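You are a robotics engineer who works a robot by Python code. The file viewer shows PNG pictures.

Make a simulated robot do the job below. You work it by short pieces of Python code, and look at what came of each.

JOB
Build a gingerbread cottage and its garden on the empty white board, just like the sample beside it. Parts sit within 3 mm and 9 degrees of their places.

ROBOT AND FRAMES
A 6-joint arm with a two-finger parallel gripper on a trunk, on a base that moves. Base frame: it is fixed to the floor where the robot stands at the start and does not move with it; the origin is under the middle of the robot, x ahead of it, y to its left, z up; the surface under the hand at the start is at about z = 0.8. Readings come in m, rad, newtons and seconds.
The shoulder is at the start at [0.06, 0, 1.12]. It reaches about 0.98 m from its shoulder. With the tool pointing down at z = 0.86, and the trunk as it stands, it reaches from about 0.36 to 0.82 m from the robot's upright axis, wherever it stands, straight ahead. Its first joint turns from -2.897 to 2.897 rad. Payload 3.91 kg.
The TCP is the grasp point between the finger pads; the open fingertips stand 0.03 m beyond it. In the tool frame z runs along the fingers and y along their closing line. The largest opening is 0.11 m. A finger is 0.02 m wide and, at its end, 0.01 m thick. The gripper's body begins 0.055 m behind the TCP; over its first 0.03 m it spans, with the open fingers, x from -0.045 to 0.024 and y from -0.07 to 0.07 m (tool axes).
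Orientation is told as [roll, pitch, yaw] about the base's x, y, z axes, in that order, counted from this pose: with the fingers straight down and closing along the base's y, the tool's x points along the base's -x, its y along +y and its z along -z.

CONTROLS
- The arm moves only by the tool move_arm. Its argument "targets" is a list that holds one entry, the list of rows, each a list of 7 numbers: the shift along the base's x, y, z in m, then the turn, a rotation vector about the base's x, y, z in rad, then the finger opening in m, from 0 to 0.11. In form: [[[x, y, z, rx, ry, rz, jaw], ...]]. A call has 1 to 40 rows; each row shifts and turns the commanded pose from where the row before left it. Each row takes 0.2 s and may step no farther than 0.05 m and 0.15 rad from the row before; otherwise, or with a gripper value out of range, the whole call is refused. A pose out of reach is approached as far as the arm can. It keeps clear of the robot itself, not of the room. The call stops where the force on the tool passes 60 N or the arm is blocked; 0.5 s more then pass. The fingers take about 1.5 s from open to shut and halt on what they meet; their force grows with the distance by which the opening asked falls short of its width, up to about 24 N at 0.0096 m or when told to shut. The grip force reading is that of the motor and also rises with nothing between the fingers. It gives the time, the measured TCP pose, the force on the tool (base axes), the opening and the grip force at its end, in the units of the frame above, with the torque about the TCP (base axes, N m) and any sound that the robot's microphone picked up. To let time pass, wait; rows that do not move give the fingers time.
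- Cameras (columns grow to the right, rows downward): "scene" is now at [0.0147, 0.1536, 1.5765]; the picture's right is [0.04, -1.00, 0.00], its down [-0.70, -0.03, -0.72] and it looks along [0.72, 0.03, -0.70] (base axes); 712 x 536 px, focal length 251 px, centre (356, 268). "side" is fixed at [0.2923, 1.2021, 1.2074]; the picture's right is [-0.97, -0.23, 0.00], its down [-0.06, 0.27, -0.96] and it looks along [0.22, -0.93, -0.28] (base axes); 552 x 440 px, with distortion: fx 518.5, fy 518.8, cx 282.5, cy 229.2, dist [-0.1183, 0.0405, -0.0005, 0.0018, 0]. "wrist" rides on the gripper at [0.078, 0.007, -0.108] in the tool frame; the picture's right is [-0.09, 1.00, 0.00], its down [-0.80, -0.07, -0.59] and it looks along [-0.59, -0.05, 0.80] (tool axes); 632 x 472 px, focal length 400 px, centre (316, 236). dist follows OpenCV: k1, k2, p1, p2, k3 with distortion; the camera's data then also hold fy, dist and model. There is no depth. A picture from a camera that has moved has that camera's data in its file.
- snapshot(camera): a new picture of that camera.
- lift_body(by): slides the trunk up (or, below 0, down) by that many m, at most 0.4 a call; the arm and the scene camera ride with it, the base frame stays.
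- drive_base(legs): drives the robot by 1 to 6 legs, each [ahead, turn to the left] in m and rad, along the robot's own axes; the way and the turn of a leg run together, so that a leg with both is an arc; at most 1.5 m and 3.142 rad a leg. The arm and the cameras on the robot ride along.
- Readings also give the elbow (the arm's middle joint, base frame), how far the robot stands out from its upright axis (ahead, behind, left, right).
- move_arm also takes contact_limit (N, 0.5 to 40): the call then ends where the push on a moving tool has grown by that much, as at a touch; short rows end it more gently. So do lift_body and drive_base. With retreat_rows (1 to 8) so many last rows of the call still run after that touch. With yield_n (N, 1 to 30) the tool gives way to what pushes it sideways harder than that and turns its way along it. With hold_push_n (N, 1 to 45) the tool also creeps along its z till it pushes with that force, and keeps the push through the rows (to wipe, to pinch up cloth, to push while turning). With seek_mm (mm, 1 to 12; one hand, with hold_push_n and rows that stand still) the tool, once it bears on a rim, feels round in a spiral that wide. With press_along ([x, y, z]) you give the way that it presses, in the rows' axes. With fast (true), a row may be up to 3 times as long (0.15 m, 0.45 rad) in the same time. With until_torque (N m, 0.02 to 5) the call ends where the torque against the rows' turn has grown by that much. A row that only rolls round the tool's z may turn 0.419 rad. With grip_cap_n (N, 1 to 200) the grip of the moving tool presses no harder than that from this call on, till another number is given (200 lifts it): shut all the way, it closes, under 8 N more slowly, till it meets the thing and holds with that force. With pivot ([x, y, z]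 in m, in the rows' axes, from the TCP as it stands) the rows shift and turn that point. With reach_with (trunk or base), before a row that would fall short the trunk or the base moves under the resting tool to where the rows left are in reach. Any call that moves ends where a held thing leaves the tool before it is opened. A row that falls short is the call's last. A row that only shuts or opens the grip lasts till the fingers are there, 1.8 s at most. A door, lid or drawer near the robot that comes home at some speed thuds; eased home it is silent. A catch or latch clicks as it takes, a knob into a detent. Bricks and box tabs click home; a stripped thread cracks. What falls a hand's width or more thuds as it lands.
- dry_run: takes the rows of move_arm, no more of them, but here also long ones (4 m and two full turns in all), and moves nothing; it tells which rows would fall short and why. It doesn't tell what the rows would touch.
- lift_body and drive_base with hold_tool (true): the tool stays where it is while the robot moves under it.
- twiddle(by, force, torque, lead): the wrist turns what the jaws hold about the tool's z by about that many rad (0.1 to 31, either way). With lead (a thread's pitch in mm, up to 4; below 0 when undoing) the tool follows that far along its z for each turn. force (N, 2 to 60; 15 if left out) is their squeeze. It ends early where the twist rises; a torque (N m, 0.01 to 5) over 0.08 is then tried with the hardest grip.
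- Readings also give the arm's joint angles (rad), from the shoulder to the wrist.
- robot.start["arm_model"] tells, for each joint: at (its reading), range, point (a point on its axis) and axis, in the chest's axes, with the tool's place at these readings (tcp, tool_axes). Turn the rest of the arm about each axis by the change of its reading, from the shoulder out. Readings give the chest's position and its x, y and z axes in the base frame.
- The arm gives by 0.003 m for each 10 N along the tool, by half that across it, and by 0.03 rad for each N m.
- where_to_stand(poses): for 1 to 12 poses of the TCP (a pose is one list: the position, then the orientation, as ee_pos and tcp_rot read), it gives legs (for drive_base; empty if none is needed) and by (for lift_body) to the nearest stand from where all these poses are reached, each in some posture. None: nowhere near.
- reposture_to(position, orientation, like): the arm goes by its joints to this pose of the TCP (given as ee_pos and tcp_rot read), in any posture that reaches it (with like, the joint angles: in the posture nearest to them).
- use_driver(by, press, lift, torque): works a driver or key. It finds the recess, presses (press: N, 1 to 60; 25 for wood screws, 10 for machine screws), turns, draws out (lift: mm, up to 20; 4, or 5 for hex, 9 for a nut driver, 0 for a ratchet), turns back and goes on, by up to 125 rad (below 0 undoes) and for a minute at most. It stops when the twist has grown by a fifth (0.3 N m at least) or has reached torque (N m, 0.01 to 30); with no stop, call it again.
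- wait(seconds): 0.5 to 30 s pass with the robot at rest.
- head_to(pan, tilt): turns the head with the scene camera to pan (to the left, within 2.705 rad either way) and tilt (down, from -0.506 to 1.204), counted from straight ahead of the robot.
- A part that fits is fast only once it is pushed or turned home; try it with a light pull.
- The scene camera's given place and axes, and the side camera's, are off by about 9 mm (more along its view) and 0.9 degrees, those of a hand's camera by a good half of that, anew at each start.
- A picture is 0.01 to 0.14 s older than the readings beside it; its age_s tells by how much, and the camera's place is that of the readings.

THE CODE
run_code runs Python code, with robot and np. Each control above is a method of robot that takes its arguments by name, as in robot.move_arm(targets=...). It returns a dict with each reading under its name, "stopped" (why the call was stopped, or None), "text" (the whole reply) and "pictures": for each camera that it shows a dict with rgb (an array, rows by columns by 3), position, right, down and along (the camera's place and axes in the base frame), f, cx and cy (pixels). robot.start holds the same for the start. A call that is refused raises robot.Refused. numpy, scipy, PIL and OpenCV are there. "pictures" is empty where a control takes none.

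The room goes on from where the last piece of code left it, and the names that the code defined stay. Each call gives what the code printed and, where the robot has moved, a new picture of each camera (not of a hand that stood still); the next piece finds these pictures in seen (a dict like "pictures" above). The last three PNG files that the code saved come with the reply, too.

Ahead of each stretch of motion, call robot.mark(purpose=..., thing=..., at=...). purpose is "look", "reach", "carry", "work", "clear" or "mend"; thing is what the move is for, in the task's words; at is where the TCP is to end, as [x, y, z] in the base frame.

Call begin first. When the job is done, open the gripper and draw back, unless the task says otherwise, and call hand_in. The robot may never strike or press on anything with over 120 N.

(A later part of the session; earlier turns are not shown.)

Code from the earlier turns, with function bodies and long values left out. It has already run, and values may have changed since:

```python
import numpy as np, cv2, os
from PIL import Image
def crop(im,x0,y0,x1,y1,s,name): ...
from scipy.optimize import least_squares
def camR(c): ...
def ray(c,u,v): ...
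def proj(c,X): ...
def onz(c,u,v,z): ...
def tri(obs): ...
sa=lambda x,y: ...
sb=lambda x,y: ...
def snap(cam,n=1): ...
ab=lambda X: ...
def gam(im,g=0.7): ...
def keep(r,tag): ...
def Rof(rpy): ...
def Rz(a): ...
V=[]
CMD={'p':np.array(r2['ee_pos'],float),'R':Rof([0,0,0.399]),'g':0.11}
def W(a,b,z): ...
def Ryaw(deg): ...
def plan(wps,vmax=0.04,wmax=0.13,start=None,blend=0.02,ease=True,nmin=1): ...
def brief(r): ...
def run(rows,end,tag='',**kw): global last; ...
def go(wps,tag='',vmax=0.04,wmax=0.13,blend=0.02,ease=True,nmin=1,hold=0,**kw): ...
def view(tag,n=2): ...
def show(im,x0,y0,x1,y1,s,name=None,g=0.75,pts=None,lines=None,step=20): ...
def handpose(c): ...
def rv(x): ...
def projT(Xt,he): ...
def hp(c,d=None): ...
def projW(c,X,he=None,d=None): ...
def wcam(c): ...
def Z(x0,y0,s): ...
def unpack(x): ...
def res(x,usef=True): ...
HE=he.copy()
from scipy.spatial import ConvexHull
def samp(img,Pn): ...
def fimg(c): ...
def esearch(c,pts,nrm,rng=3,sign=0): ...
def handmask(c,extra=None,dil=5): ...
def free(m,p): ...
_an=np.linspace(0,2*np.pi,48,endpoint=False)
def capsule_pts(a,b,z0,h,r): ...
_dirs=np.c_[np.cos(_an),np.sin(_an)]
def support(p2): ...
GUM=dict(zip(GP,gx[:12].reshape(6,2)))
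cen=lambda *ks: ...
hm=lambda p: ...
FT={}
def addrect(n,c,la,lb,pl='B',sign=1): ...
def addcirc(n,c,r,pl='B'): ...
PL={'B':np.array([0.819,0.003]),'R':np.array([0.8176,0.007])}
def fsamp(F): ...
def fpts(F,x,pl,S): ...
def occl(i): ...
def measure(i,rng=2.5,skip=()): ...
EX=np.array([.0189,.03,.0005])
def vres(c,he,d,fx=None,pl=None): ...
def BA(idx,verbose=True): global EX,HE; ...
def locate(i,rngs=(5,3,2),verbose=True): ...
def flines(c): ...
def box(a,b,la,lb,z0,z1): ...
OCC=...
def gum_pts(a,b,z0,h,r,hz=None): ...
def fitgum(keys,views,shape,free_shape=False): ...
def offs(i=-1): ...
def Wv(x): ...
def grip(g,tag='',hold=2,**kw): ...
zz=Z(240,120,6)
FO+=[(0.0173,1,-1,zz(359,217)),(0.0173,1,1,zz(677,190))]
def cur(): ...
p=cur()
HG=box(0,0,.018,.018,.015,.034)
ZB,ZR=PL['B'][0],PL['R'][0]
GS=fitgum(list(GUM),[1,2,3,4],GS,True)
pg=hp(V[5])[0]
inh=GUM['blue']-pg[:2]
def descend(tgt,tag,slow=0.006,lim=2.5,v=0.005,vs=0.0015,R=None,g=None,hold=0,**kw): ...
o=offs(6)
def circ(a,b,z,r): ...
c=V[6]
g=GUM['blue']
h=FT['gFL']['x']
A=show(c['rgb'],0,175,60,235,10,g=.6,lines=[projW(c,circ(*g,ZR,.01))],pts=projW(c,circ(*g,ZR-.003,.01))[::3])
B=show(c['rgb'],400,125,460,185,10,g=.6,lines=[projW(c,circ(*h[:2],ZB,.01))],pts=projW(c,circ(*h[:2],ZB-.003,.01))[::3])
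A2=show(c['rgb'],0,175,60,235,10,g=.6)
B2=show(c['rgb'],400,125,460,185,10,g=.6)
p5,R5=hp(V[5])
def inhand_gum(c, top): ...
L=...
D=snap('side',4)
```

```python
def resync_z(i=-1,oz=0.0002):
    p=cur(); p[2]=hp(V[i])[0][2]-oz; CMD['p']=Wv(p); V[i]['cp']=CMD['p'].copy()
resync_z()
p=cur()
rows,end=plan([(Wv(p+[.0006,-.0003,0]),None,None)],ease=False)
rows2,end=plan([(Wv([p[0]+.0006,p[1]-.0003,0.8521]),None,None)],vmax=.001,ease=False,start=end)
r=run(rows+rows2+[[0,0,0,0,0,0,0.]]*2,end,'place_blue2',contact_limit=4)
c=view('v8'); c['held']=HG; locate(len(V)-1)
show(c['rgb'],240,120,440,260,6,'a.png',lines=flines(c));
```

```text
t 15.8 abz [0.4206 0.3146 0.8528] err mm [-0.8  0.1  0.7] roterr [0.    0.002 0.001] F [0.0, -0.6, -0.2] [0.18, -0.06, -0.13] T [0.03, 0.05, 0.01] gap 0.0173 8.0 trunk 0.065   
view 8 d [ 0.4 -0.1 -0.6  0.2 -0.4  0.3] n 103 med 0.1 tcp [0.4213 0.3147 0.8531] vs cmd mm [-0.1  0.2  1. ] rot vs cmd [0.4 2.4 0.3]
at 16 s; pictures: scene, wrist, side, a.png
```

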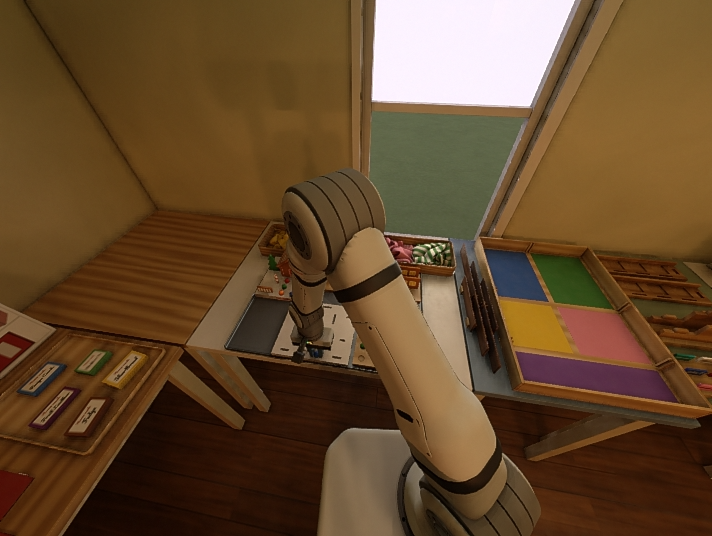

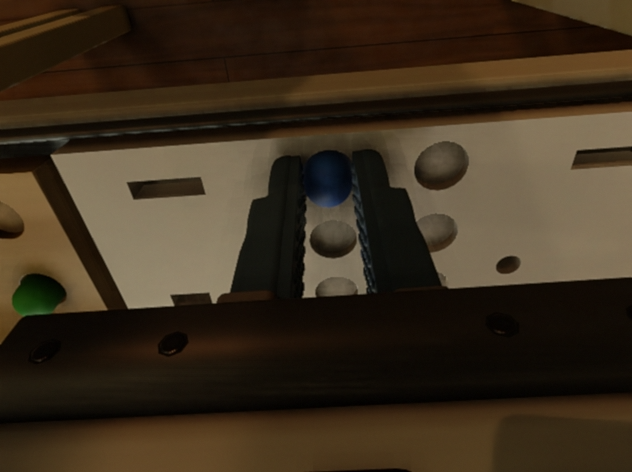

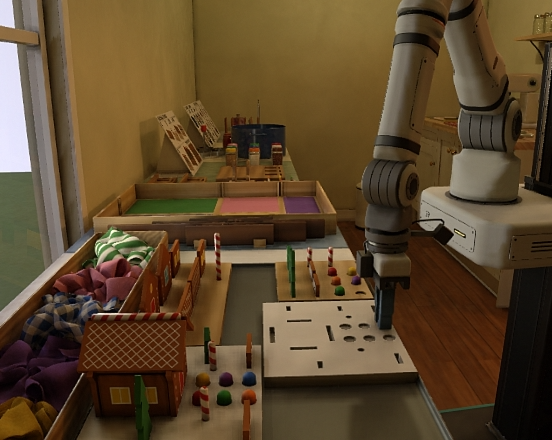

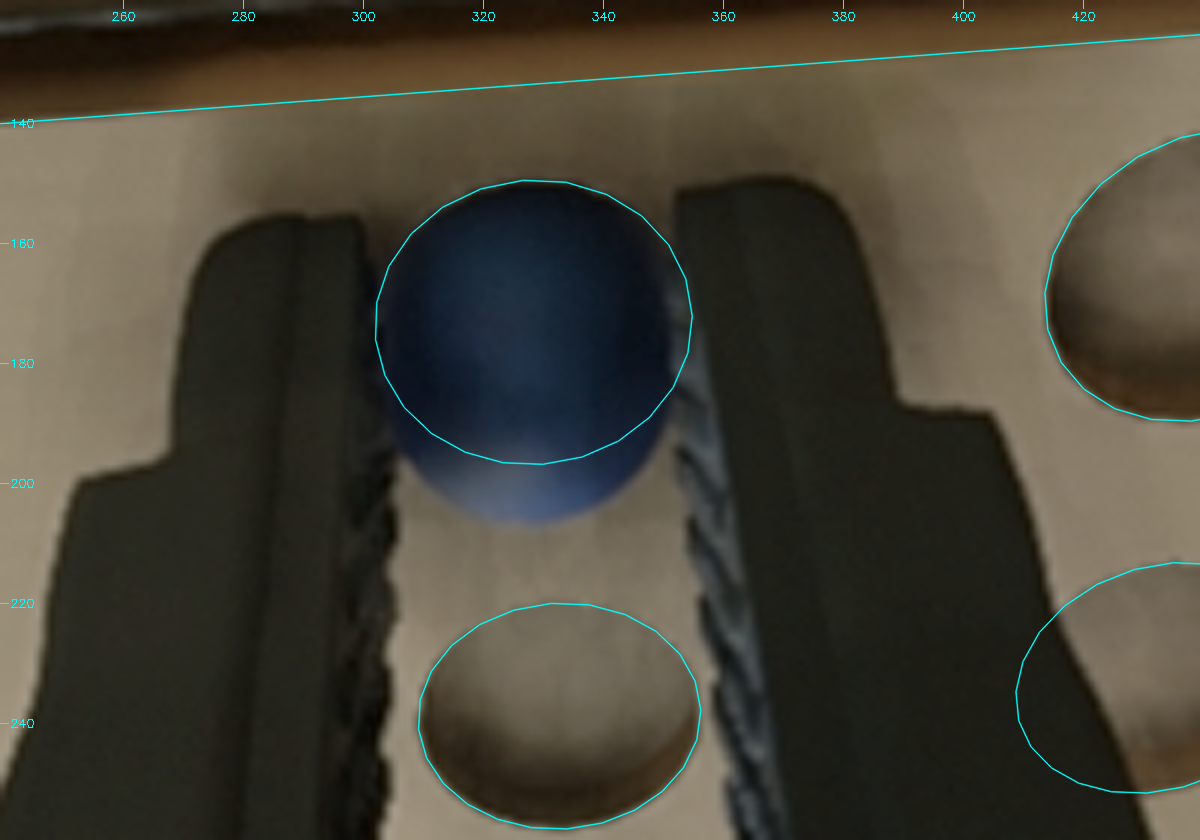

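```python
OFF=np.array([0.0005,0.0004,0.0002])
def occ_add(n,Pp): OCC.append([n,Pp,len(V),999])
def occ_end(n):
    for o in OCC:
        if o[0]==n and o[3]==999: o[3]=len(V)-1
def release(g,thing,up=0.035):
    robot.mark(purpose='clear',thing=thing,at=list(CMD['p']+[0,0,up]))
    return grip(g,'release '+thing,hold=0)
def pick_gum(k,zt=0.886):
    g=GUM[k]; p=cur(); t=np.array([g[0],g[1],ZR+0.0314])-OFF
    robot.mark(purpose='reach',thing=k+' gumdrop',at=list(Wv(t)))
    rows,end=plan([(Wv([p[0],p[1],zt]),None,None),(Wv([t[0],t[1],zt]),Ryaw(0),0.03),(Wv(t+[0,0,.004]),None,None)],vmax=0.03,blend=0.012)
    rows2,end=plan([(Wv(t),None,None)],vmax=.002,ease=False,start=end)
    r=run(rows+rows2,end,'to '+k)
    c=view('at '+k); locate(len(V)-1); fitgum([k],[1,2,3,len(V)-1],GS)
    r=grip(0.0,'grip '+k,hold=0,grip_cap_n=10)
    c=view('grip '+k); pg,Rg=locate(len(V)-1)
    return pg
def carry_gum(k,hole,pg,zt=0.886):
    h=FT[hole]['x']; p=cur(); inh=GUM[k]-pg[:2]
    robot.mark(purpose='carry',thing=k+' gumdrop',at=list(W(h[0],h[1],0.853)))
    t=np.array([h[0]-inh[0],h[1],.863])-OFF
    r=go([(Wv([p[0],p[1],zt]),None,None),(Wv([t[0],t[1],zt]),None,None),(Wv(t),None,None)],'pre_place '+k,vmax=0.03,blend=0.012)
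    c=view('over '+k); c['held']=HG; pp,RR=locate(len(V)-1)
    x,e,L=inhand_gum(c,pg[2]-(ZR+0.014)); print('in hand',x,'expected x',-inh[0])
    xh=0.5*(x[0]-inh[0]); bot=pp+RR@np.array([xh,x[1],.035]); d=np.r_[h[:2]-bot[:2],0]; print('corr mm',d*1e3)
    t=cur()+d; t[2]=pg[2]+ZB-ZR-offs()[2]+0.0002
    p=cur()
    rows,end=plan([(Wv([t[0],t[1],p[2]-.003]),None,None)],ease=False)
    rows2,end=plan([(Wv(t),None,None)],vmax=.002,ease=False,start=end)
    r=run(rows+rows2,end,'place '+k,contact_limit=4)
    c=view('placed '+k); c['held']=HG; pp,RR=locate(len(V)-1); print('height over seat mm',(pp[2]-(pg[2]+ZB-ZR))*1e3, 'xy off',(pp+RR@np.array([xh,x[1],.035]))[:2]-h[:2])
    return r
def gum_done(k,hole):
    release(0.028,k+' gumdrop'); h=FT[hole]['x']; FT[hole]['until']=len(V)-1; occ_add(k,gum_pts(h[0],h[1],ZB,.015,.01))
gum_done('blue','gFR')
pg=pick_gum('purple')
r=carry_gum('purple','gMR',pg)
```

```text
t 16.6 abz [0.4207 0.3147 0.8526] err mm [-0.6  0.2  0.5] roterr [0.    0.002 0.001] F [0.2, 0.2, -0.4] [0.01, -0.04, -0.4] T [0.0, 0.0, 0.02] gap 0.0283 0.1 trunk 0.065   
t 19.5 abz [0.4302 0.1275 0.8518] err mm [-0.3  0.8  1.4] roterr [-0.004  0.002  0.001] F [0.5, 0.3, 0.4]  T [0.03, -0.01, 0.0] gap 0.0295 0.1 trunk 0.065   
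view 9 d [ 0.3 -0.  -0.2  0.2 -0.4 -0.4] n 41 med 0.12 tcp [0.4311 0.1266 0.8513] vs cmd mm [ 0.7 -0.1  0.9] rot vs cmd [-2.7  2.9  0.9]
{'purple': array([0.4309, 0.127 ])} [0.0149 0.0089 0.0101] 0.28685161921500946
t 20.7 abz [0.4298 0.1275 0.8513] err mm [-0.6  0.8  0.9] roterr [-0.004  0.002 -0.001] F [-0.8, -0.5, 1.6] [-0.1, -0.01, 0.17] T [0.01, 0.0, 0.0] gap 0.017 9.1 trunk 0.065   
view 10 d [ 0.1 -0.   0.   0.2 -0.4 -0.5] n 41 med 0.11 tcp [0.4309 0.1266 0.8508] vs cmd mm [ 0.5 -0.1  0.3] rot vs cmd [-2.9  3.   0.1]
t 23.3 abz [0.4501 0.3146 0.8629] err mm [-1.3 -0.   0.1] roterr [-0.004  0.002  0.001] F [-0.1, -0.2, 0.1]  T [0.01, 0.02, -0.02] gap 0.017 9.1 trunk 0.065   
view 11 d [ 0.2  0.1  0.3 -0.1 -0.5  0.2] n 146 med 0.11 tcp [0.4512 0.3149 0.8639] vs cmd mm [-0.3  0.2  1.1] rot vs cmd [-2.7  3.4  0.8]
in hand [-0.0005 -0.      0.0359  0.0092] expected x 2.11035809549176e-05
corr mm [0.6607 0.2977 0.    ]
t 24.6 abz [0.4513 0.3156 0.8525] err mm [-0.9  0.7  0.3] roterr [-0.004  0.002 -0.001] F [0.8, 0.0, -0.8]  T [-0.02, 0.0, 0.04] gap 0.017 8.6 trunk 0.065   
view 12 d [0.1 0.2 0.1 0.3 0.1 0.1] n 131 med 0.1 tcp [0.4526 0.3155 0.8533] vs cmd mm [0.5 0.5 1.1] rot vs cmd [-2.3  3.3  0.6]
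height over seat mm 0.25041657138558104 xy off [0.0008 0.0003]
at 25 s; pictures: scene, wrist, side
```

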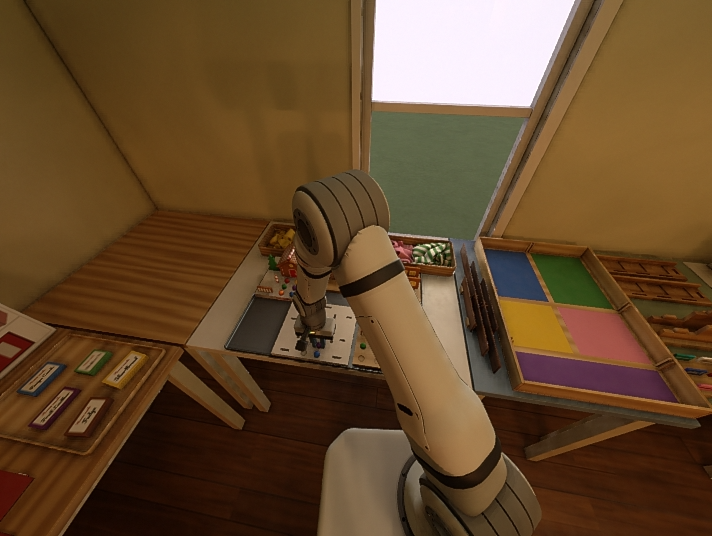

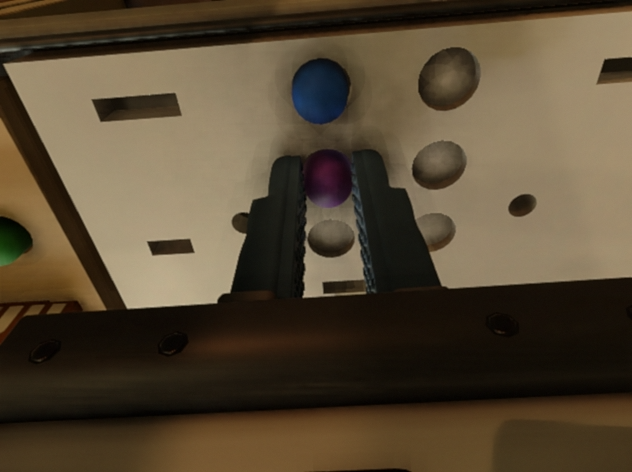

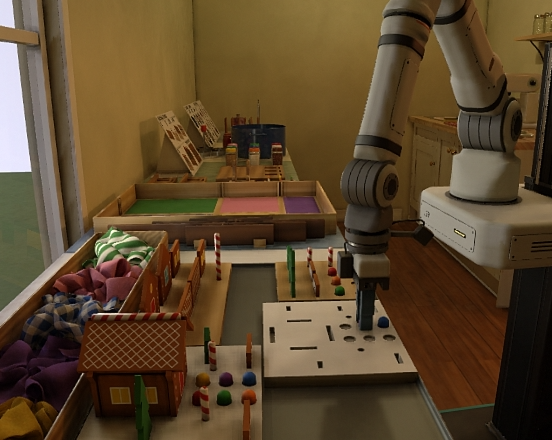

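```python
OFF=np.array([0.0003,0.0002,0.0008])
gum_done('purple','gMR')
pg=pick_gum('yellow')
r=carry_gum('yellow','gBR',pg)
if not r['stopped']:
    gum_done('yellow','gBR')
    pg=pick_gum('red')
    r=carry_gum('red','gBL',pg)
```

```text
t 25.2 abz [0.4512 0.3156 0.8523] err mm [-1.   0.6  0.1] roterr [-0.004  0.002  0.001] F [-0.1, 0.0, -0.5] [0.08, 0.32, -0.01] T [0.0, 0.03, 0.02] gap 0.0282 0.0 trunk 0.065   
t 28.6 abz [0.4302 0.0776 0.8493] err mm [-0.   0.4 -0.5] roterr [-0.003  0.002  0.001] F [-0.7, -0.4, -0.4]  T [0.01, 0.01, 0.02] gap 0.0292 0.2 trunk 0.065   
view 13 d [-0.1  0.   0.1 -0.6 -0.2 -0. ] n 23 med 0.07 tcp [0.4303 0.0774 0.8503] vs cmd mm [0.  0.2 0.5] rot vs cmd [-0.6  3.   1.1]
{'yellow': array([0.4305, 0.0772])} [0.0149 0.0089 0.0101] 0.4095515364039102
t 29.7 abz [0.4305 0.0779 0.8491] err mm [ 0.2  0.7 -0.7] roterr [-0.003  0.002  0.001] F [-0.6, 0.9, -0.1] [-0.04, 0.18, -0.13] T [0.0, -0.01, 0.01] gap 0.0172 9.5 trunk 0.065   
view 14 d [-0.3  0.1  0.5 -0.6 -0.2 -0.3] n 23 med 0.12 tcp [0.4306 0.0776 0.8499] vs cmd mm [0.3 0.4 0.1] rot vs cmd [-0.9  3.3  1.7]
t 32.5 abz [0.483  0.3155 0.8625] err mm [0.2 0.7 0.3] roterr [-0.002  0.    -0.001] F [-0.1, 0.4, 0.6]  T [-0.04, 0.02, -0.05] gap 0.0172 8.9 trunk 0.065   
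view 15 d [-0.2  0.3 -0.2 -1.1 -0.7  0.9] n 122 med 0.2 tcp [0.4825 0.3143 0.8635] vs cmd mm [-0.3 -0.4  1.3] rot vs cmd [-2.4  1.3 -0.7]
in hand [-0.0001 -0.      0.0343  0.0094] expected x 0.00013731750079470917
corr mm [0.5191 0.7367 0.    ]
t 34.0 abz [0.4827 0.3153 0.8527] err mm [-0.6 -0.1  1.6] roterr [-0.002  0.    -0.001] F [-0.2, -0.7, 0.8]  T [0.02, 0.01, 0.0] gap 0.0172 9.4 trunk 0.065   
view 16 d [ 0.  -0.2 -0.7  0.2 -0.   0.3] n 116 med 0.2 tcp [0.4828 0.3155 0.8527] vs cmd mm [-0.5  0.1  1.5] rot vs cmd [-1.1  0.8 -0.6]
height over seat mm 0.41235178082354995 xy off [-0.0002  0.0005]
t 34.8 abz [0.4828 0.3154 0.8527] err mm [-0.5 -0.1  1.6] roterr [-0.001  0.002  0.   ] F [0.6, 0.7, 1.0] [0.28, -0.29, 0.87] T [-0.03, -0.01, 0.01] gap 0.028 0.1 trunk 0.065   
t 38.2 abz [0.4698 0.0761 0.8489] err mm [-0.8 -0.5 -0.9] roterr [-0.004  0.001  0.   ] F [0.2, 0.4, 0.0]  T [-0.03, 0.0, 0.03] gap 0.0293 0.1 trunk 0.065   
view 17 d [ 0.1  0.  -0.  -0.3  0.3 -0. ] n 12 med 0.03 tcp [0.4702 0.0764 0.8502] vs cmd mm [-0.5 -0.2  0.4] rot vs cmd [-3.3  1.   0.6]
{'red': array([0.471 , 0.0767])} [0.0149 0.0089 0.0101] 0.3814977205552452
t 39.4 abz [0.47   0.0764 0.8487] err mm [-0.6 -0.2 -1.1] roterr [-0.002  0.001  0.   ] F [-0.9, 0.3, 0.7] [-0.36, -0.08, 0.38] T [0.01, -0.07, 0.0] gap 0.0171 9.2 trunk 0.065   
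view 18 d [ 0.4 -0.1 -0.1 -0.4  0.9 -0.2] n 12 med 0.09 tcp [0.4703 0.0774 0.8498] vs cmd mm [-0.3  0.8  0. ] rot vs cmd [-1.7  0.9  0.5]
t 42.4 abz [0.4813 0.3572 0.8623] err mm [-0.9  0.4  0.1] roterr [-0.004  0.001  0.   ] F [0.1, 0.7, -1.1]  T [-0.01, -0.01, -0.04] gap 0.0171 9.0 trunk 0.065   
view 19 d [ 1.4  0.2  0.  -0.2  0.   0.6] n 92 med 0.2 tcp [0.4811 0.3571 0.8628] vs cmd mm [-1.1  0.3  0.6] rot vs cmd [-2.2  2.4  0.3]
in hand [-0.0014 -0.      0.0347  0.0092] expected x -0.0006635472690327826
corr mm [ 1.1739 -0.0365  0.    ]
t 43.7 abz [0.4808 0.3567 0.8521] err mm [-2.5 -0.1  0.4] roterr [-0.002  0.001  0.   ] F [0.1, 0.9, -0.6]  T [0.02, 0.01, -0.01] gap 0.0171 9.8 trunk 0.065   
view 20 d [-0.1  0.1 -0.  -0.1  0.1  1. ] n 75 med 0.22 tcp [0.4821 0.3572 0.8534] vs cmd mm [-1.3  0.5  1.7] rot vs cmd [-1.6  1.2 -0. ]
height over seat mm 1.2374095899606585 xy off [-0.0002  0.0002]
at 44 s; pictures: scene, wrist, side
```

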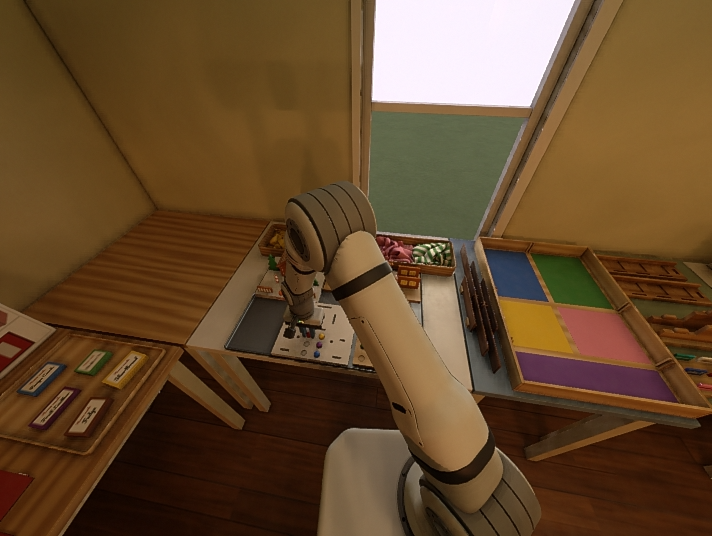

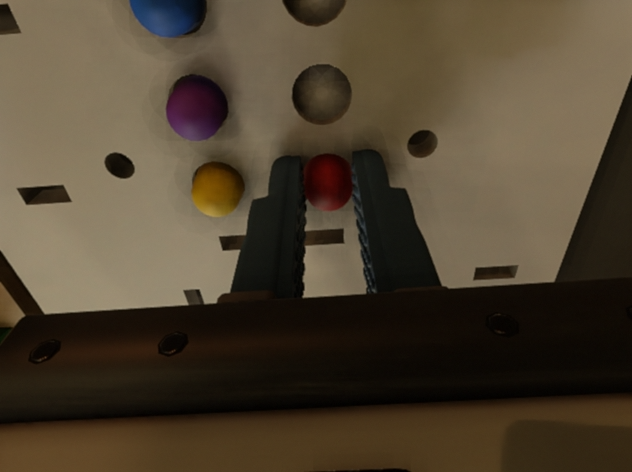

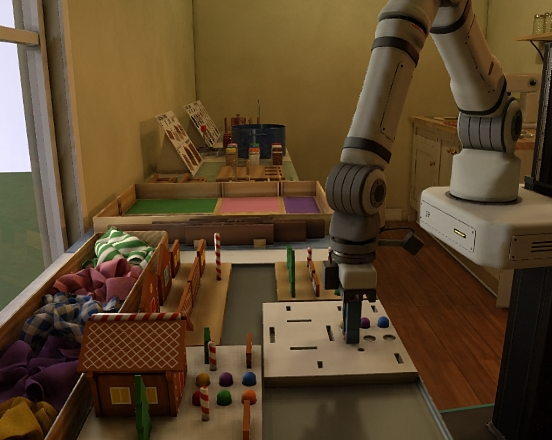

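```python
import time
t0=time.time()
idx=[0,1,2,3,4,6,11,15,19,20]
for i in idx: measure(i,4 if i>10 else 2)
BA(idx,False)
for i in idx: measure(i,2)
BA(idx); ZB,ZR=PL['B'][0],PL['R'][0]; print(time.time()-t0)
for n,F in FT.items(): print(n,F['x'])
fitgum(['green','orange'],[1,2,3],GS)
show(V[20]['rgb'],0,0,632,300,2,'a.png',lines=flines(V[20]));
```

```text
HE [-0.0015 -0.0061  0.0023 -0.0063 -0.0067  0.0051] sd [0.0008 0.0008 0.0008 0.0003 0.0001 0.0011]
EX [0.0191 0.0299 0.0018] PL {'B': array([ 0.821 , -0.0068]), 'R': array([ 0.8188, -0.0066])} [0.0011 0.0011 0.0011 0.0011]
0 v0 [ 0.2 -0.1  0.1  0.   0.   0.1] 46 0.11
1 v1 [ 0.1  0.2  0.  -0.1  0.1 -0.1] 170 0.09
2 v2 [-0.1 -0.1  0.1  0.4  0.1 -0.2] 250 0.09
3 v3 [-0.2  0.1  0.1 -0.1 -0.2 -0.4] 79 0.09
4 v4 [ 0.  -0.  -0.1 -0.1 -0.2  0. ] 53 0.12
6 v6 [-0.1 -0.1 -0.1  0.4  0.6 -0.2] 132 0.09
11 over purple [ 0.1 -0.   0.3  0.1 -0.3 -0.2] 146 0.07
15 over yellow [-0.3  0.2 -0.  -0.9 -0.6  0.5] 134 0.09
19 over red [ 0.6  0.1 -0.3  0.1  0.2 -0.1] 106 0.06
20 placed red [-0.3 -0.2 -0.1  0.1  0.3  0.5] 91 0.08
6.781381845474243
feR [0.4218 0.2523 0.0078 0.0288]
tFR [0.4818 0.246  0.0076 0.0186]
tBR [0.5719 0.2393 0.0073 0.0183]
fg [0.5115 0.3359 0.0075 0.0527]
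lw [0.5577 0.3818 0.0406 0.0077]
feL [0.4229 0.4205 0.0078 0.0285]
tL [0.5381 0.4299 0.0076 0.0187]
bg [0.6055 0.3358 0.0074 0.0527]
rw [0.5574 0.2895 0.0411 0.0076]
cR [0.472  0.2801 0.0053]
cL [0.4728 0.3923 0.0053]
gBR [0.4832 0.3151 0.01  ]
gBL [0.4835 0.3571 0.01  ]
gMR [0.4522 0.3152 0.01  ]
gFR [0.4211 0.3154 0.01  ]
gML [0.4525 0.3573 0.0101]
gFL [0.4214 0.3575 0.0101]
board [0.5115 0.3359 0.2126 0.2448]
rack [0.4991 0.0965 0.1765 0.2102]
{'green': array([0.4715, 0.1768]), 'orange': array([0.4711, 0.1267])} [0.0149 0.0089 0.0101] 0.15947929765528812
at 44 s; pictures: a.png
```

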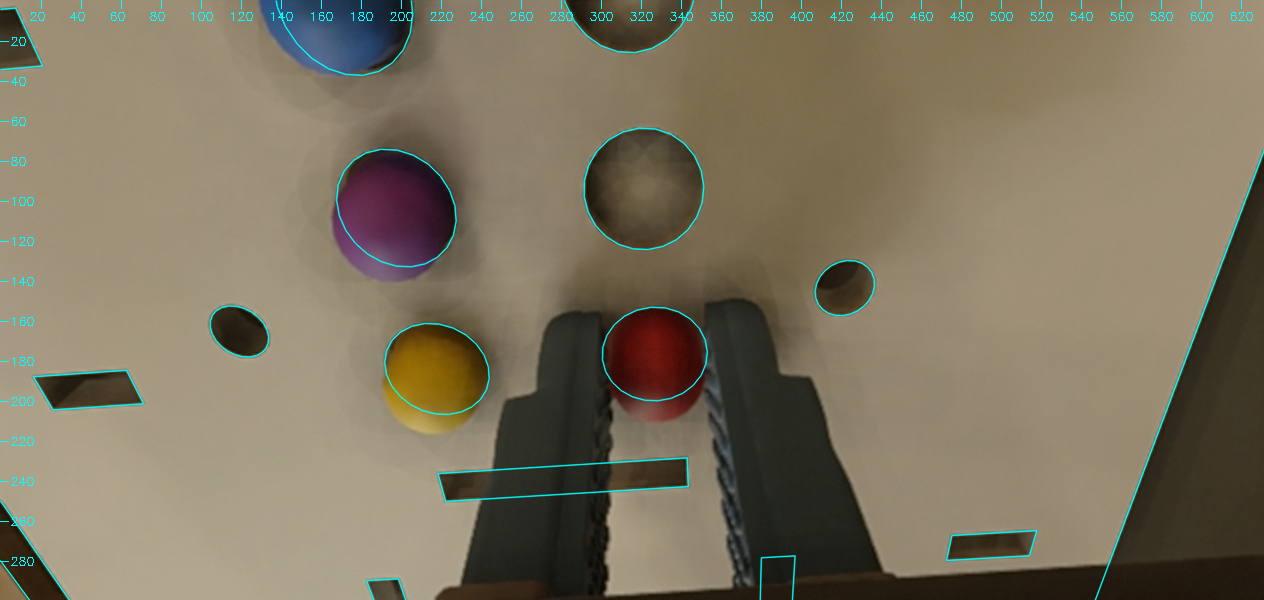

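```python
for k,s in(('blue',6),('purple',11),('yellow',15),('red',19)):
    addcirc('r_'+k,GUM[k],.01,pl='R'); FT['r_'+k]['since']=s
OFF=np.array([-0.0004,0.0002,0.0006])
gum_done('red','gBL')
pg=pick_gum('green')
r=carry_gum('green','gML',pg)
addcirc('r_green',GUM['green'],.01,pl='R'); FT['r_green']['since']=len(V)-2
if not r['stopped']:
    gum_done('green','gML')
    pg=pick_gum('orange')
    r=carry_gum('orange','gFL',pg)
    addcirc('r_orange',GUM['orange'],.01,pl='R'); FT['r_orange']['since']=len(V)-2
```

```text
t 44.5 abz [0.4808 0.3567 0.8519] err mm [-2.5 -0.1  0.2] roterr [-0.002  0.001  0.   ] F [-0.6, -0.5, 0.1] [0.21, 0.21, -0.03] T [-0.03, -0.02, 0.0] gap 0.0281 0.1 trunk 0.065   
t 47.4 abz [0.4704 0.1766 0.8505] err mm [-1.6 -0.1  0.9] roterr [-0.002 -0.001  0.002] F [-0.4, -0.5, 0.2]  T [-0.03, -0.01, 0.0] gap 0.029 0.0 trunk 0.065   
view 21 d [ 0.4 -0.7 -3.   0.3 -0.2 -0.1] n 118 med 0.51 tcp [0.4711 0.177  0.8504] vs cmd mm [-0.9  0.3  0.8] rot vs cmd [-1.3 -1.2 -0.8]
{'green': array([0.4714, 0.1767])} [0.0149 0.0089 0.0101] 0.24850892774099975
t 48.6 abz [0.4707 0.1767 0.85  ] err mm [-1.2  0.1  0.4] roterr [-0.002 -0.001  0.002] F [0.4, 0.5, 1.3] [0.15, 0.04, 0.11] T [-0.01, -0.04, -0.01] gap 0.0174 9.3 trunk 0.065   
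view 22 d [ 0.2 -0.6 -2.8  0.2 -0.2 -0.3] n 117 med 0.49 tcp [0.4713 0.1771 0.8498] vs cmd mm [-0.6  0.5  0.2] rot vs cmd [-1.5 -1.  -0.6]
t 51.2 abz [0.4525 0.3584 0.863 ] err mm [-0.2  1.2  0.6] roterr [-0.002 -0.001  0.002] F [-0.1, 0.5, 0.0]  T [0.01, 0.01, -0.02] gap 0.0174 9.3 trunk 0.065   
view 23 d [ 0.5  0.1 -0.9 -0.5 -0.1 -0.8] n 116 med 0.1 tcp [0.4521 0.3583 0.8627] vs cmd mm [-0.6  1.2  0.3] rot vs cmd [-0.9  0.2  1.2]
in hand [-0.001   0.0001  0.0367  0.0091] expected x -0.00015194294272830033
corr mm [-0.1782 -1.0968  0.    ]
t 52.5 abz [0.4518 0.3562 0.8532] err mm [-0.8  0.1  1.3] roterr [ 0.001 -0.001  0.001] F [-1.2, 2.1, 1.1]  T [0.04, 0.01, 0.01] gap 0.0174 8.9 trunk 0.065   
view 24 d [-0.5 -0.3 -1.1  0.2  0.4  0.3] n 99 med 0.11 tcp [0.4524 0.3566 0.8536] vs cmd mm [-0.2  0.5  1.7] rot vs cmd [ 0.  -0.2  1.3]
height over seat mm 1.569695171943275 xy off [ 0.0005 -0.0007]
t 53.1 abz [0.4517 0.3569 0.8524] err mm [-0.8  0.9  0.5] roterr [ 0.001 -0.001  0.001] F [0.5, 0.2, -0.6] [-0.07, 0.82, 0.25] T [0.02, 0.04, 0.0] gap 0.0279 0.1 trunk 0.065   
t 56.1 abz [0.4699 0.1255 0.8511] err mm [-1.5 -1.1  1.5] roterr [-0.001 -0.001 -0.001] F [-0.8, -0.6, 0.4]  T [0.01, 0.02, -0.01] gap 0.0294 0.1 trunk 0.065   
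view 25 d [-0.5 -0.3 -1.1  0.1  0.9 -0.9] n 118 med 0.59 tcp [0.471  0.127  0.8503] vs cmd mm [-0.4  0.5  0.7] rot vs cmd [-1.4 -0.6 -0.9]
{'orange': array([0.471 , 0.1267])} [0.0149 0.0089 0.0101] 0.22600706065671972
t 57.3 abz [0.4701 0.1257 0.8508] err mm [-1.4 -0.8  1.2] roterr [-0.001 -0.001 -0.001] F [-0.1, 0.4, 0.7] [-0.09, 0.15, 0.17] T [-0.01, 0.0, -0.03] gap 0.0173 8.6 trunk 0.065   
view 26 d [-0.5 -0.3 -0.8  0.2  1.  -1.1] n 124 med 0.61 tcp [0.4713 0.1273 0.8497] vs cmd mm [-0.2  0.8  0.2] rot vs cmd [-1.6 -0.4 -0.6]
t 60.1 abz [0.4209 0.3582 0.8626] err mm [-1.3  0.9  0.2] roterr [ 0.001 -0.001 -0.001] F [-0.2, -0.7, 0.0]  T [0.0, 0.01, -0.01] gap 0.0173 9.0 trunk 0.065   
view 27 d [-0.3  0.1  1.  -0.3 -0.1 -0.2] n 87 med 0.1 tcp [0.4214 0.3589 0.8628] vs cmd mm [-0.7  1.5  0.4] rot vs cmd [-0.2 -0.3  0.4]
in hand [-0.0005  0.      0.0362  0.0092] expected x 0.0003090284074527827
corr mm [-0.0655 -1.3773  0.    ]
t 61.4 abz [0.4225 0.3569 0.8512] err mm [ 0.4  0.9 -0.5] roterr [-0.001 -0.001 -0.001] F [-0.2, 0.4, -0.5]  T [-0.02, -0.01, 0.02] gap 0.0173 8.4 trunk 0.065   
view 28 d [-0.1  0.2  0.1 -0.1 -0.1 -0.4] n 68 med 0.11 tcp [0.422  0.3568 0.8526] vs cmd mm [-0.1  0.9  0.9] rot vs cmd [-1.  -0.5  0.5]
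height over seat mm 0.6643111698519943 xy off [ 0.0007 -0.0007]
at 61 s; pictures: scene, wrist, side
```

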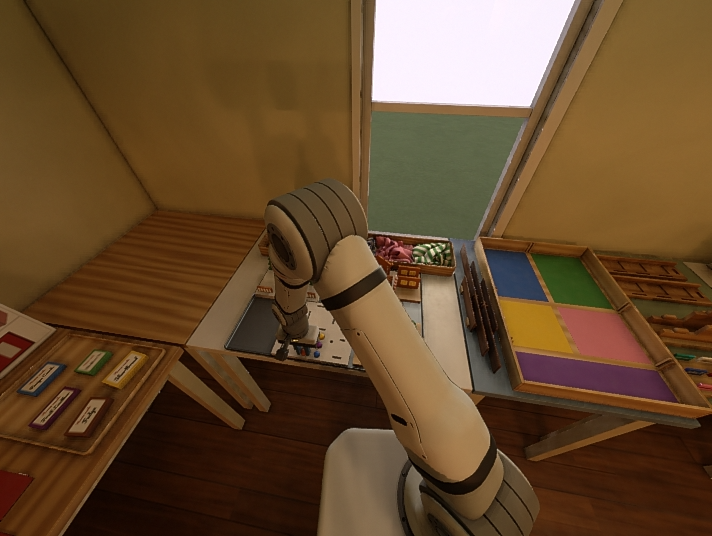

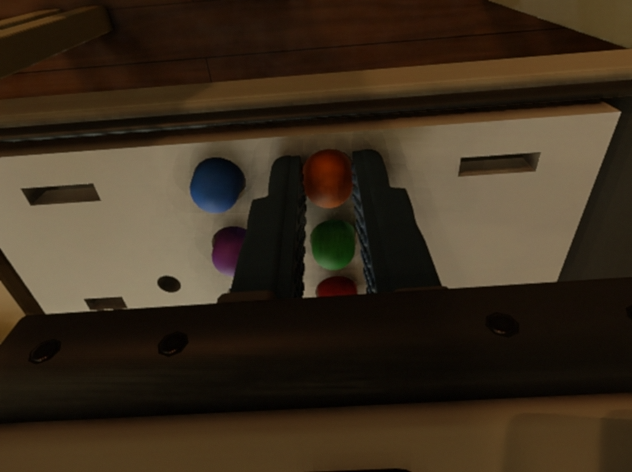

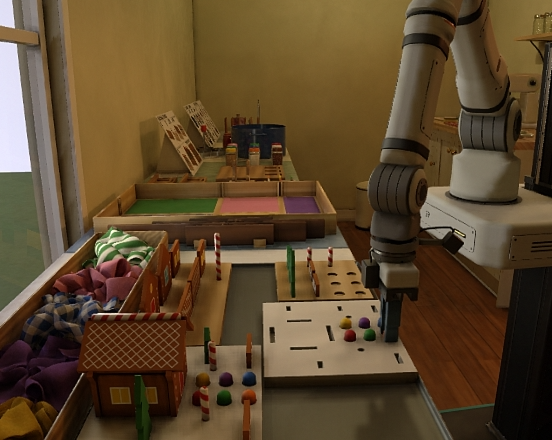

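```python
idx=[0,1,2,3,6,11,15,19,21,25,27]
for i in idx: measure(i,3.5 if i in(21,25) else 2)
BA(idx,False)
for i in idx: measure(i,2)
BA(idx); ZB,ZR=PL['B'][0],PL['R'][0]
for n,F in FT.items():
    if n[0]=='r': print(n,F['x'])
for i in(9,13,14,17,18,26): locate(i,verbose=False)
A=show(V[17]['rgb'],100,60,320,300,3); B=show(V[25]['rgb'],0,60,220,300,3); Image.fromarray(np.hstack([A,B])).save('a.png')
show(V[13]['rgb'],100,120,320,310,4,'b.png');
```

```text
HE [-0.0021 -0.0059  0.0018 -0.0064 -0.0067  0.005 ] sd [0.0008 0.0008 0.0008 0.0003 0.0001 0.0011]
EX [0.0191 0.0299 0.0018] PL {'B': array([ 0.8212, -0.0077]), 'R': array([ 0.8186, -0.0063])} [0.0011 0.001  0.0011 0.001 ]
0 v0 [ 0.1 -0.1  0.3  0.  -0.   0.2] 46 0.14
1 v1 [ 0.1  0.2  0.  -0.2  0.1 -0. ] 170 0.1
2 v2 [-0.2 -0.   0.5  0.5  0.2 -0.1] 247 0.1
3 v3 [-0.2  0.1  0.4 -0.2 -0.2 -0.2] 79 0.09
6 v6 [-0.3 -0.  -0.2  0.4  0.7 -0.1] 144 0.09
11 over purple [ 0.  -0.1  0.1  0.1 -0.2 -0.1] 146 0.07
15 over yellow [-0.3  0.2 -0.1 -0.9 -0.6  0.5] 134 0.09
19 over red [ 0.5  0.  -0.4  0.1  0.2 -0. ] 106 0.08
21 at green [ 0.2 -0.3 -1.5  0.2 -0.4  0.4] 118 0.12
25 at orange [ 0.3 -0.  -0.1  0.1  0.4 -0.4] 118 0.13
27 over orange [-0.3  0.1  0.8 -0.2 -0.  -0.1] 87 0.08
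rw [0.5572 0.2895 0.0411 0.0076]
rack [0.499  0.0963 0.1764 0.2101]
r_blue [0.4315 0.1767 0.0102]
r_purple [0.4312 0.1265 0.0103]
r_yellow [0.4308 0.0763 0.0103]
r_red [0.471  0.0761 0.0102]
r_green [0.4716 0.1764 0.0102]
r_orange [0.471  0.1267 0.01  ]
at 61 s; pictures: a.png, b.png
```

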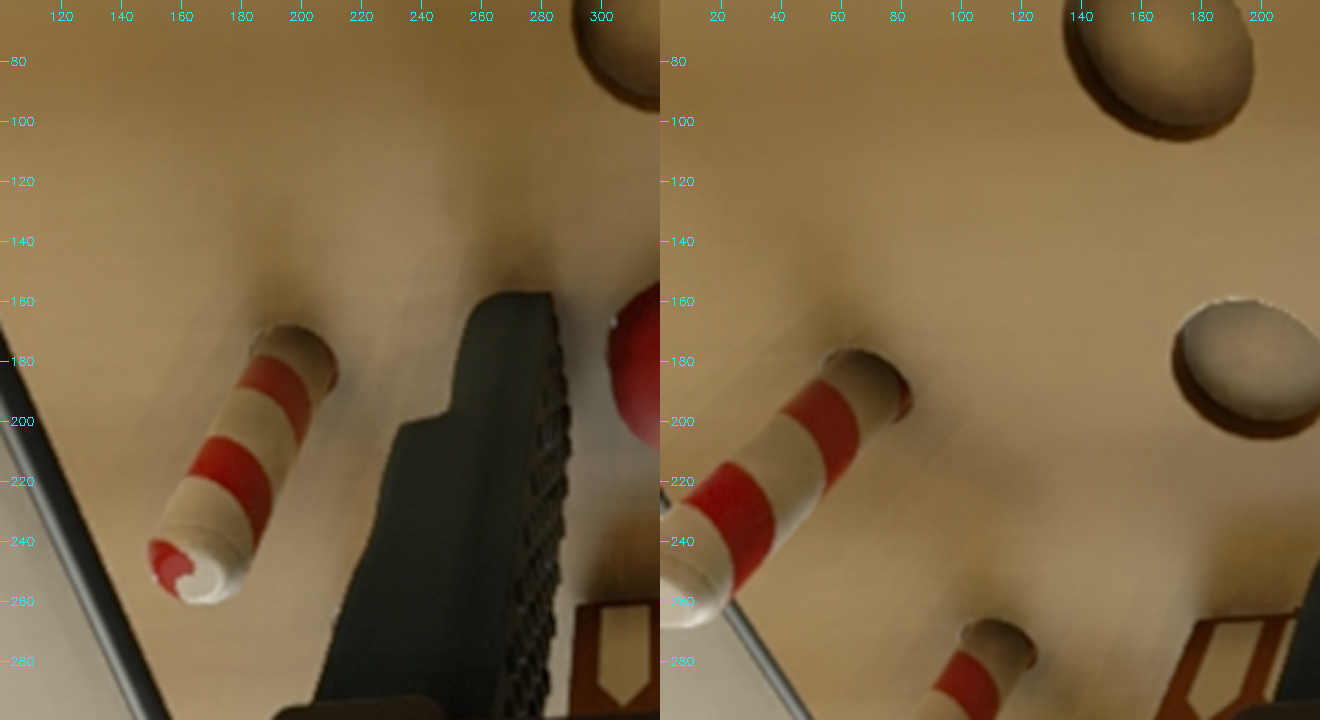

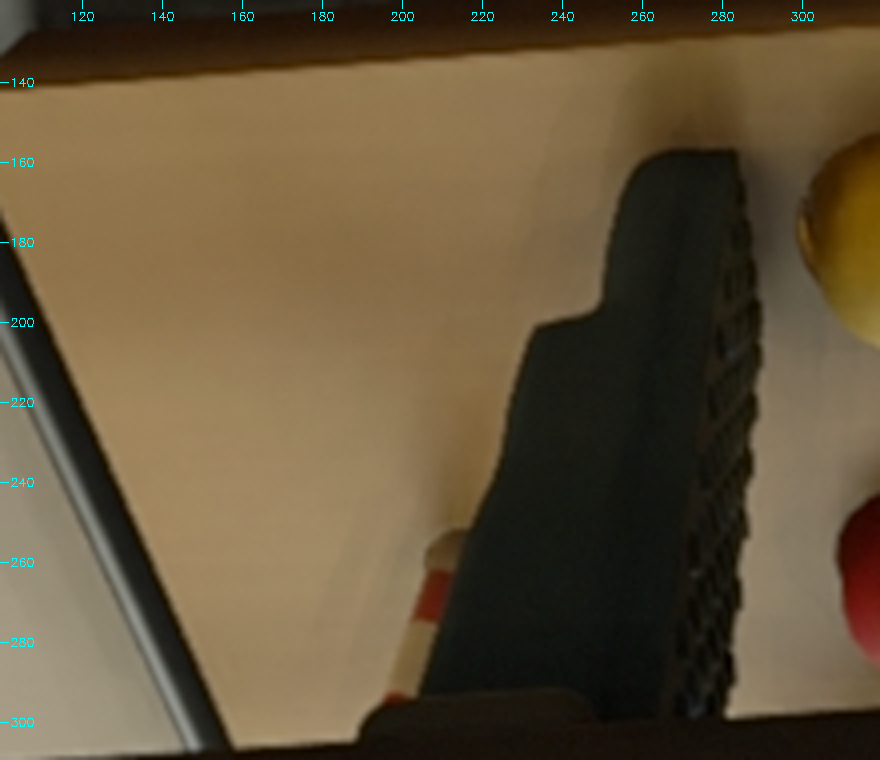

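```python
def hull_samples(p2,step=2.0):
    H=ConvexHull(p2); v=p2[H.vertices]; v2=np.roll(v,-1,0); L=np.linalg.norm(v2-v,axis=1); cs=np.r_[0,np.cumsum(L)]
    s=np.arange(0,cs[-1],step); j=np.searchsorted(cs,s,side='right')-1; t=((s-cs[j])/L[j])[:,None]
    d=(v2-v)[j]/L[j][:,None]; return v[j]*(1-t)+v2[j]*t,np.c_[d[:,1],-d[:,0]]
def hull_dist(p2,q):
    E=ConvexHull(p2).equations; return (q@E[:,:2].T+E[:,2]).max(1)
def fit_hull(model,x0,views,sig,rngs=(4,2.5,2),pr=None,minM=5,extra=None,nomask=False):
    """model(x)->3D pts; pr(c,P)->pixels"""
    pr=pr or projW; x=np.array(x0,float)
    for rg in rngs:
        ob=[]
        for i in views:
            c=V[i]; m=handmask(c,extra(i) if extra else None,dil=3)
            p,n=hull_samples(pr(c,model(x))); ok=free(m,p) if not nomask else nomask(p,n)
            if ok.sum()<8: continue
            q,M,off=esearch(c,p[ok],n[ok],rg); g=(M>minM)&(np.abs(off)<rg); ob.append((c,q[g]))
        f=lambda y:np.concatenate([hull_dist(pr(c,model(y)),q)/0.4 for c,q in ob]+[(y-x0)/sig])
        so=least_squares(f,x,x_scale=1e-3,loss='cauchy',diff_step=None); x=so.x
    sd=np.sqrt(np.diag(np.linalg.inv(so.jac.T@so.jac)))
    return x,sd,np.median(np.abs(so.fun))*.4
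def rod_pts(p0,p1,r,cap0=False,cap1=True):
    p0=np.array(p0);p1=np.array(p1);w=(p1-p0)/np.linalg.norm(p1-p0); u=np.cross(w,[0.3,0.9,0.1]);u/=np.linalg.norm(u);v=np.cross(w,u)
    ring=np.outer(np.cos(_an[::2]),u)+np.outer(np.sin(_an[::2]),v); L=[]
    for p,s,cap in((p0,-1,cap0),(p1,1,cap1)):
        if cap:
            for el in np.linspace(0,np.pi/2,7): L.append(p-s*w*r+ring*r*np.cos(el)+s*w*r*np.sin(el))
        else: L.append(p+ring*r)
    return np.vstack(L)
def cane_model(x): return np.vstack([rod_pts([x[0],x[1],ZR],[x[0]+x[2],x[1]+x[3],ZR+x[4]],x[5])])
def hl(c,Pp): 
    p=projW(c,Pp); v=p[ConvexHull(p).vertices]; return np.vstack([v,v[:1]])
CANE={}
for k,a0,vs in(('c1',.471,[1,2,17,25]),('c2',.514,[1,2])):
    x,sd,e=fit_hull(cane_model,[a0,.0265,0,0,.046,.0045],vs,np.array([.003,.003,.001,.001,.004,.001]),rngs=(6,4,2.5,2)); print(k,x,sd,e); CANE[k]=x
A=show(V[17]['rgb'],120,140,240,280,5,lines=[hl(V[17],cane_model(CANE['c1']))]); B=show(V[2]['rgb'],40,115,160,255,5,lines=[hl(V[2],cane_model(CANE[k])) for k in CANE]); Image.fromarray(np.hstack([A,B])).save('a.png')
```

```text
c1 [ 0.4676  0.0269  0.0012 -0.0008  0.0445  0.0047] [0.0001 0.0001 0.0002 0.0002 0.0002 0.    ] 0.5787813360620078
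c2 [ 0.5084  0.0258  0.0009 -0.0002  0.0541  0.0006] [0.0002 0.0002 0.0009 0.001  0.0015 0.0001] 0.3293776913551909
at 61 s; pictures: a.png
```

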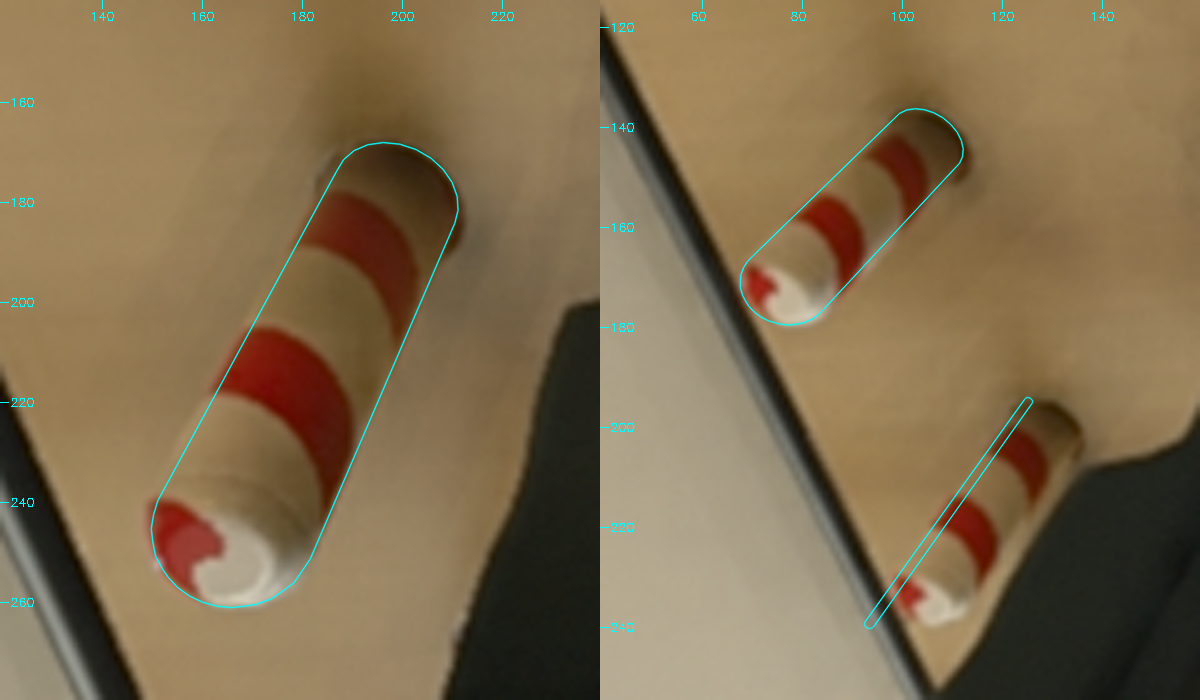

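```python
def cyl_pts(p0,p1,r,bev=0.0015,bev0=0):
    p0=np.array(p0,float);p1=np.array(p1,float);w=(p1-p0)/np.linalg.norm(p1-p0); u=np.cross(w,[0.3,0.9,0.1]);u/=np.linalg.norm(u);v=np.cross(w,u)
    ring=np.outer(np.cos(_an),u)+np.outer(np.sin(_an),v); L=[]
    for p,s,b in((p0,-1,bev0),(p1,1,bev)):
        for el in (np.linspace(0,np.pi/2,4) if b else [0]): L.append(p-s*w*b+ring*(r-b+b*np.cos(el))+s*w*b*np.sin(el))
    return np.vstack(L)
def cane_model(x,z=None): 
    z=ZR if z is None else z
    return cyl_pts([x[0],x[1],z-0.0015],[x[0]+x[2],x[1]+x[3],z+x[4]],x[5])
for k,a0,vs in(('c1',.4685,[1,2,17,25]),('c2',.5135,[1,2])):
    x,sd,e=fit_hull(cane_model,[a0,.0263,0,0,.044,.0045],vs,np.array([.002,.002,.0005,.0005,.003,.0002]),rngs=(3,2,1.5),minM=14); print(k,x,sd,e); CANE[k]=x
A=show(V[17]['rgb'],120,140,240,280,5,lines=[hl(V[17],cane_model(CANE['c1']))]); B=show(V[2]['rgb'],40,115,160,255,5,lines=[hl(V[2],cane_model(CANE[k])) for k in CANE]); Image.fromarray(np.hstack([A,B])).save('a.png')
```

```text
c1 [0.4683 0.0261 0.0003 0.0001 0.0426 0.0047] [0.0001 0.0001 0.0001 0.0001 0.0002 0.    ] 0.365332595291207
c2 [ 0.5128  0.027  -0.0002  0.0002  0.0449  0.0044] [0.0002 0.0002 0.0004 0.0004 0.0007 0.0001] 0.2360215290368899
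at 61 s; pictures: a.png
```

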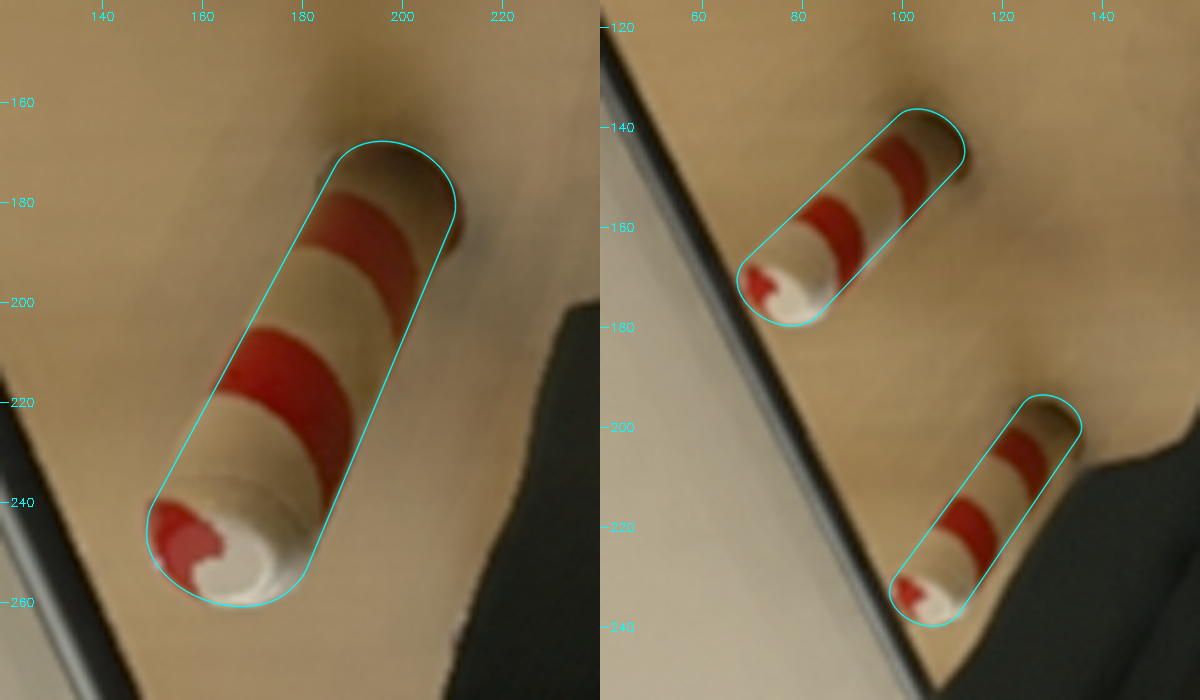

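```python
gum_done('orange','gFL')
OFF=np.array([-0.0003,0.0005,0.0006])
def reach(thing,t,zt,R,g,tag=None,via=None,vmax=0.035,hold=1,slow=0.006):
    """t: actual TCP target in table coords"""
    p=cur(); t=np.array(t)-OFF
    robot.mark(purpose='reach',thing=thing,at=list(Wv(t)))
    wps=[(Wv([p[0],p[1],zt]),None,None)] if zt>p[2]+.003 else []
    wps+=(via or [])+[(Wv([t[0],t[1],zt]),R,g),(Wv(t+[0,0,slow]),None,None)]
    rows,end=plan(wps,vmax=vmax,blend=0.012)
    rows2,end=plan([(Wv(t),None,None)],vmax=.004,ease=False,start=end)
    r=run(rows+rows2+[[0,0,0,0,0,0,g]]*hold,end,tag or 'to '+thing)
    c=view('at '+thing); locate(len(V)-1); return r
r=reach('left candy cane',[.4684,.0264,ZR+.048],0.908,Ryaw(0),0.024)
c=V[-1]; show(c['rgb'],230,120,430,310,5,'a.png',lines=[hl(c,cane_model(CANE['c1']))]);
```

```text
t 62.0 abz [0.4222 0.3568 0.8514] err mm [ 0.2  0.9 -0.3] roterr [-0.001 -0.001 -0.001] F [0.9, 0.2, -0.8] [0.01, 0.34, -0.05] T [-0.01, 0.0, 0.01] gap 0.0279 0.0 trunk 0.065   
t 65.6 abz [0.468  0.0269 0.8661] err mm [-0.7  1.   0.1] roterr [0.002 0.003 0.003] F [0.2, 0.0, -0.1]  T [0.03, 0.02, 0.01] gap 0.0245 0.1 trunk 0.065   
view 29 d [-0.1 -0.4  0.8  0.3 -0.7 -1.1] n 78 med 0.32 tcp [0.4685 0.0258 0.8661] vs cmd mm [-0.2 -0.1  0.1] rot vs cmd [3.1 1.1 3.9]
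at 66 s; pictures: scene, wrist, side, a.png
```

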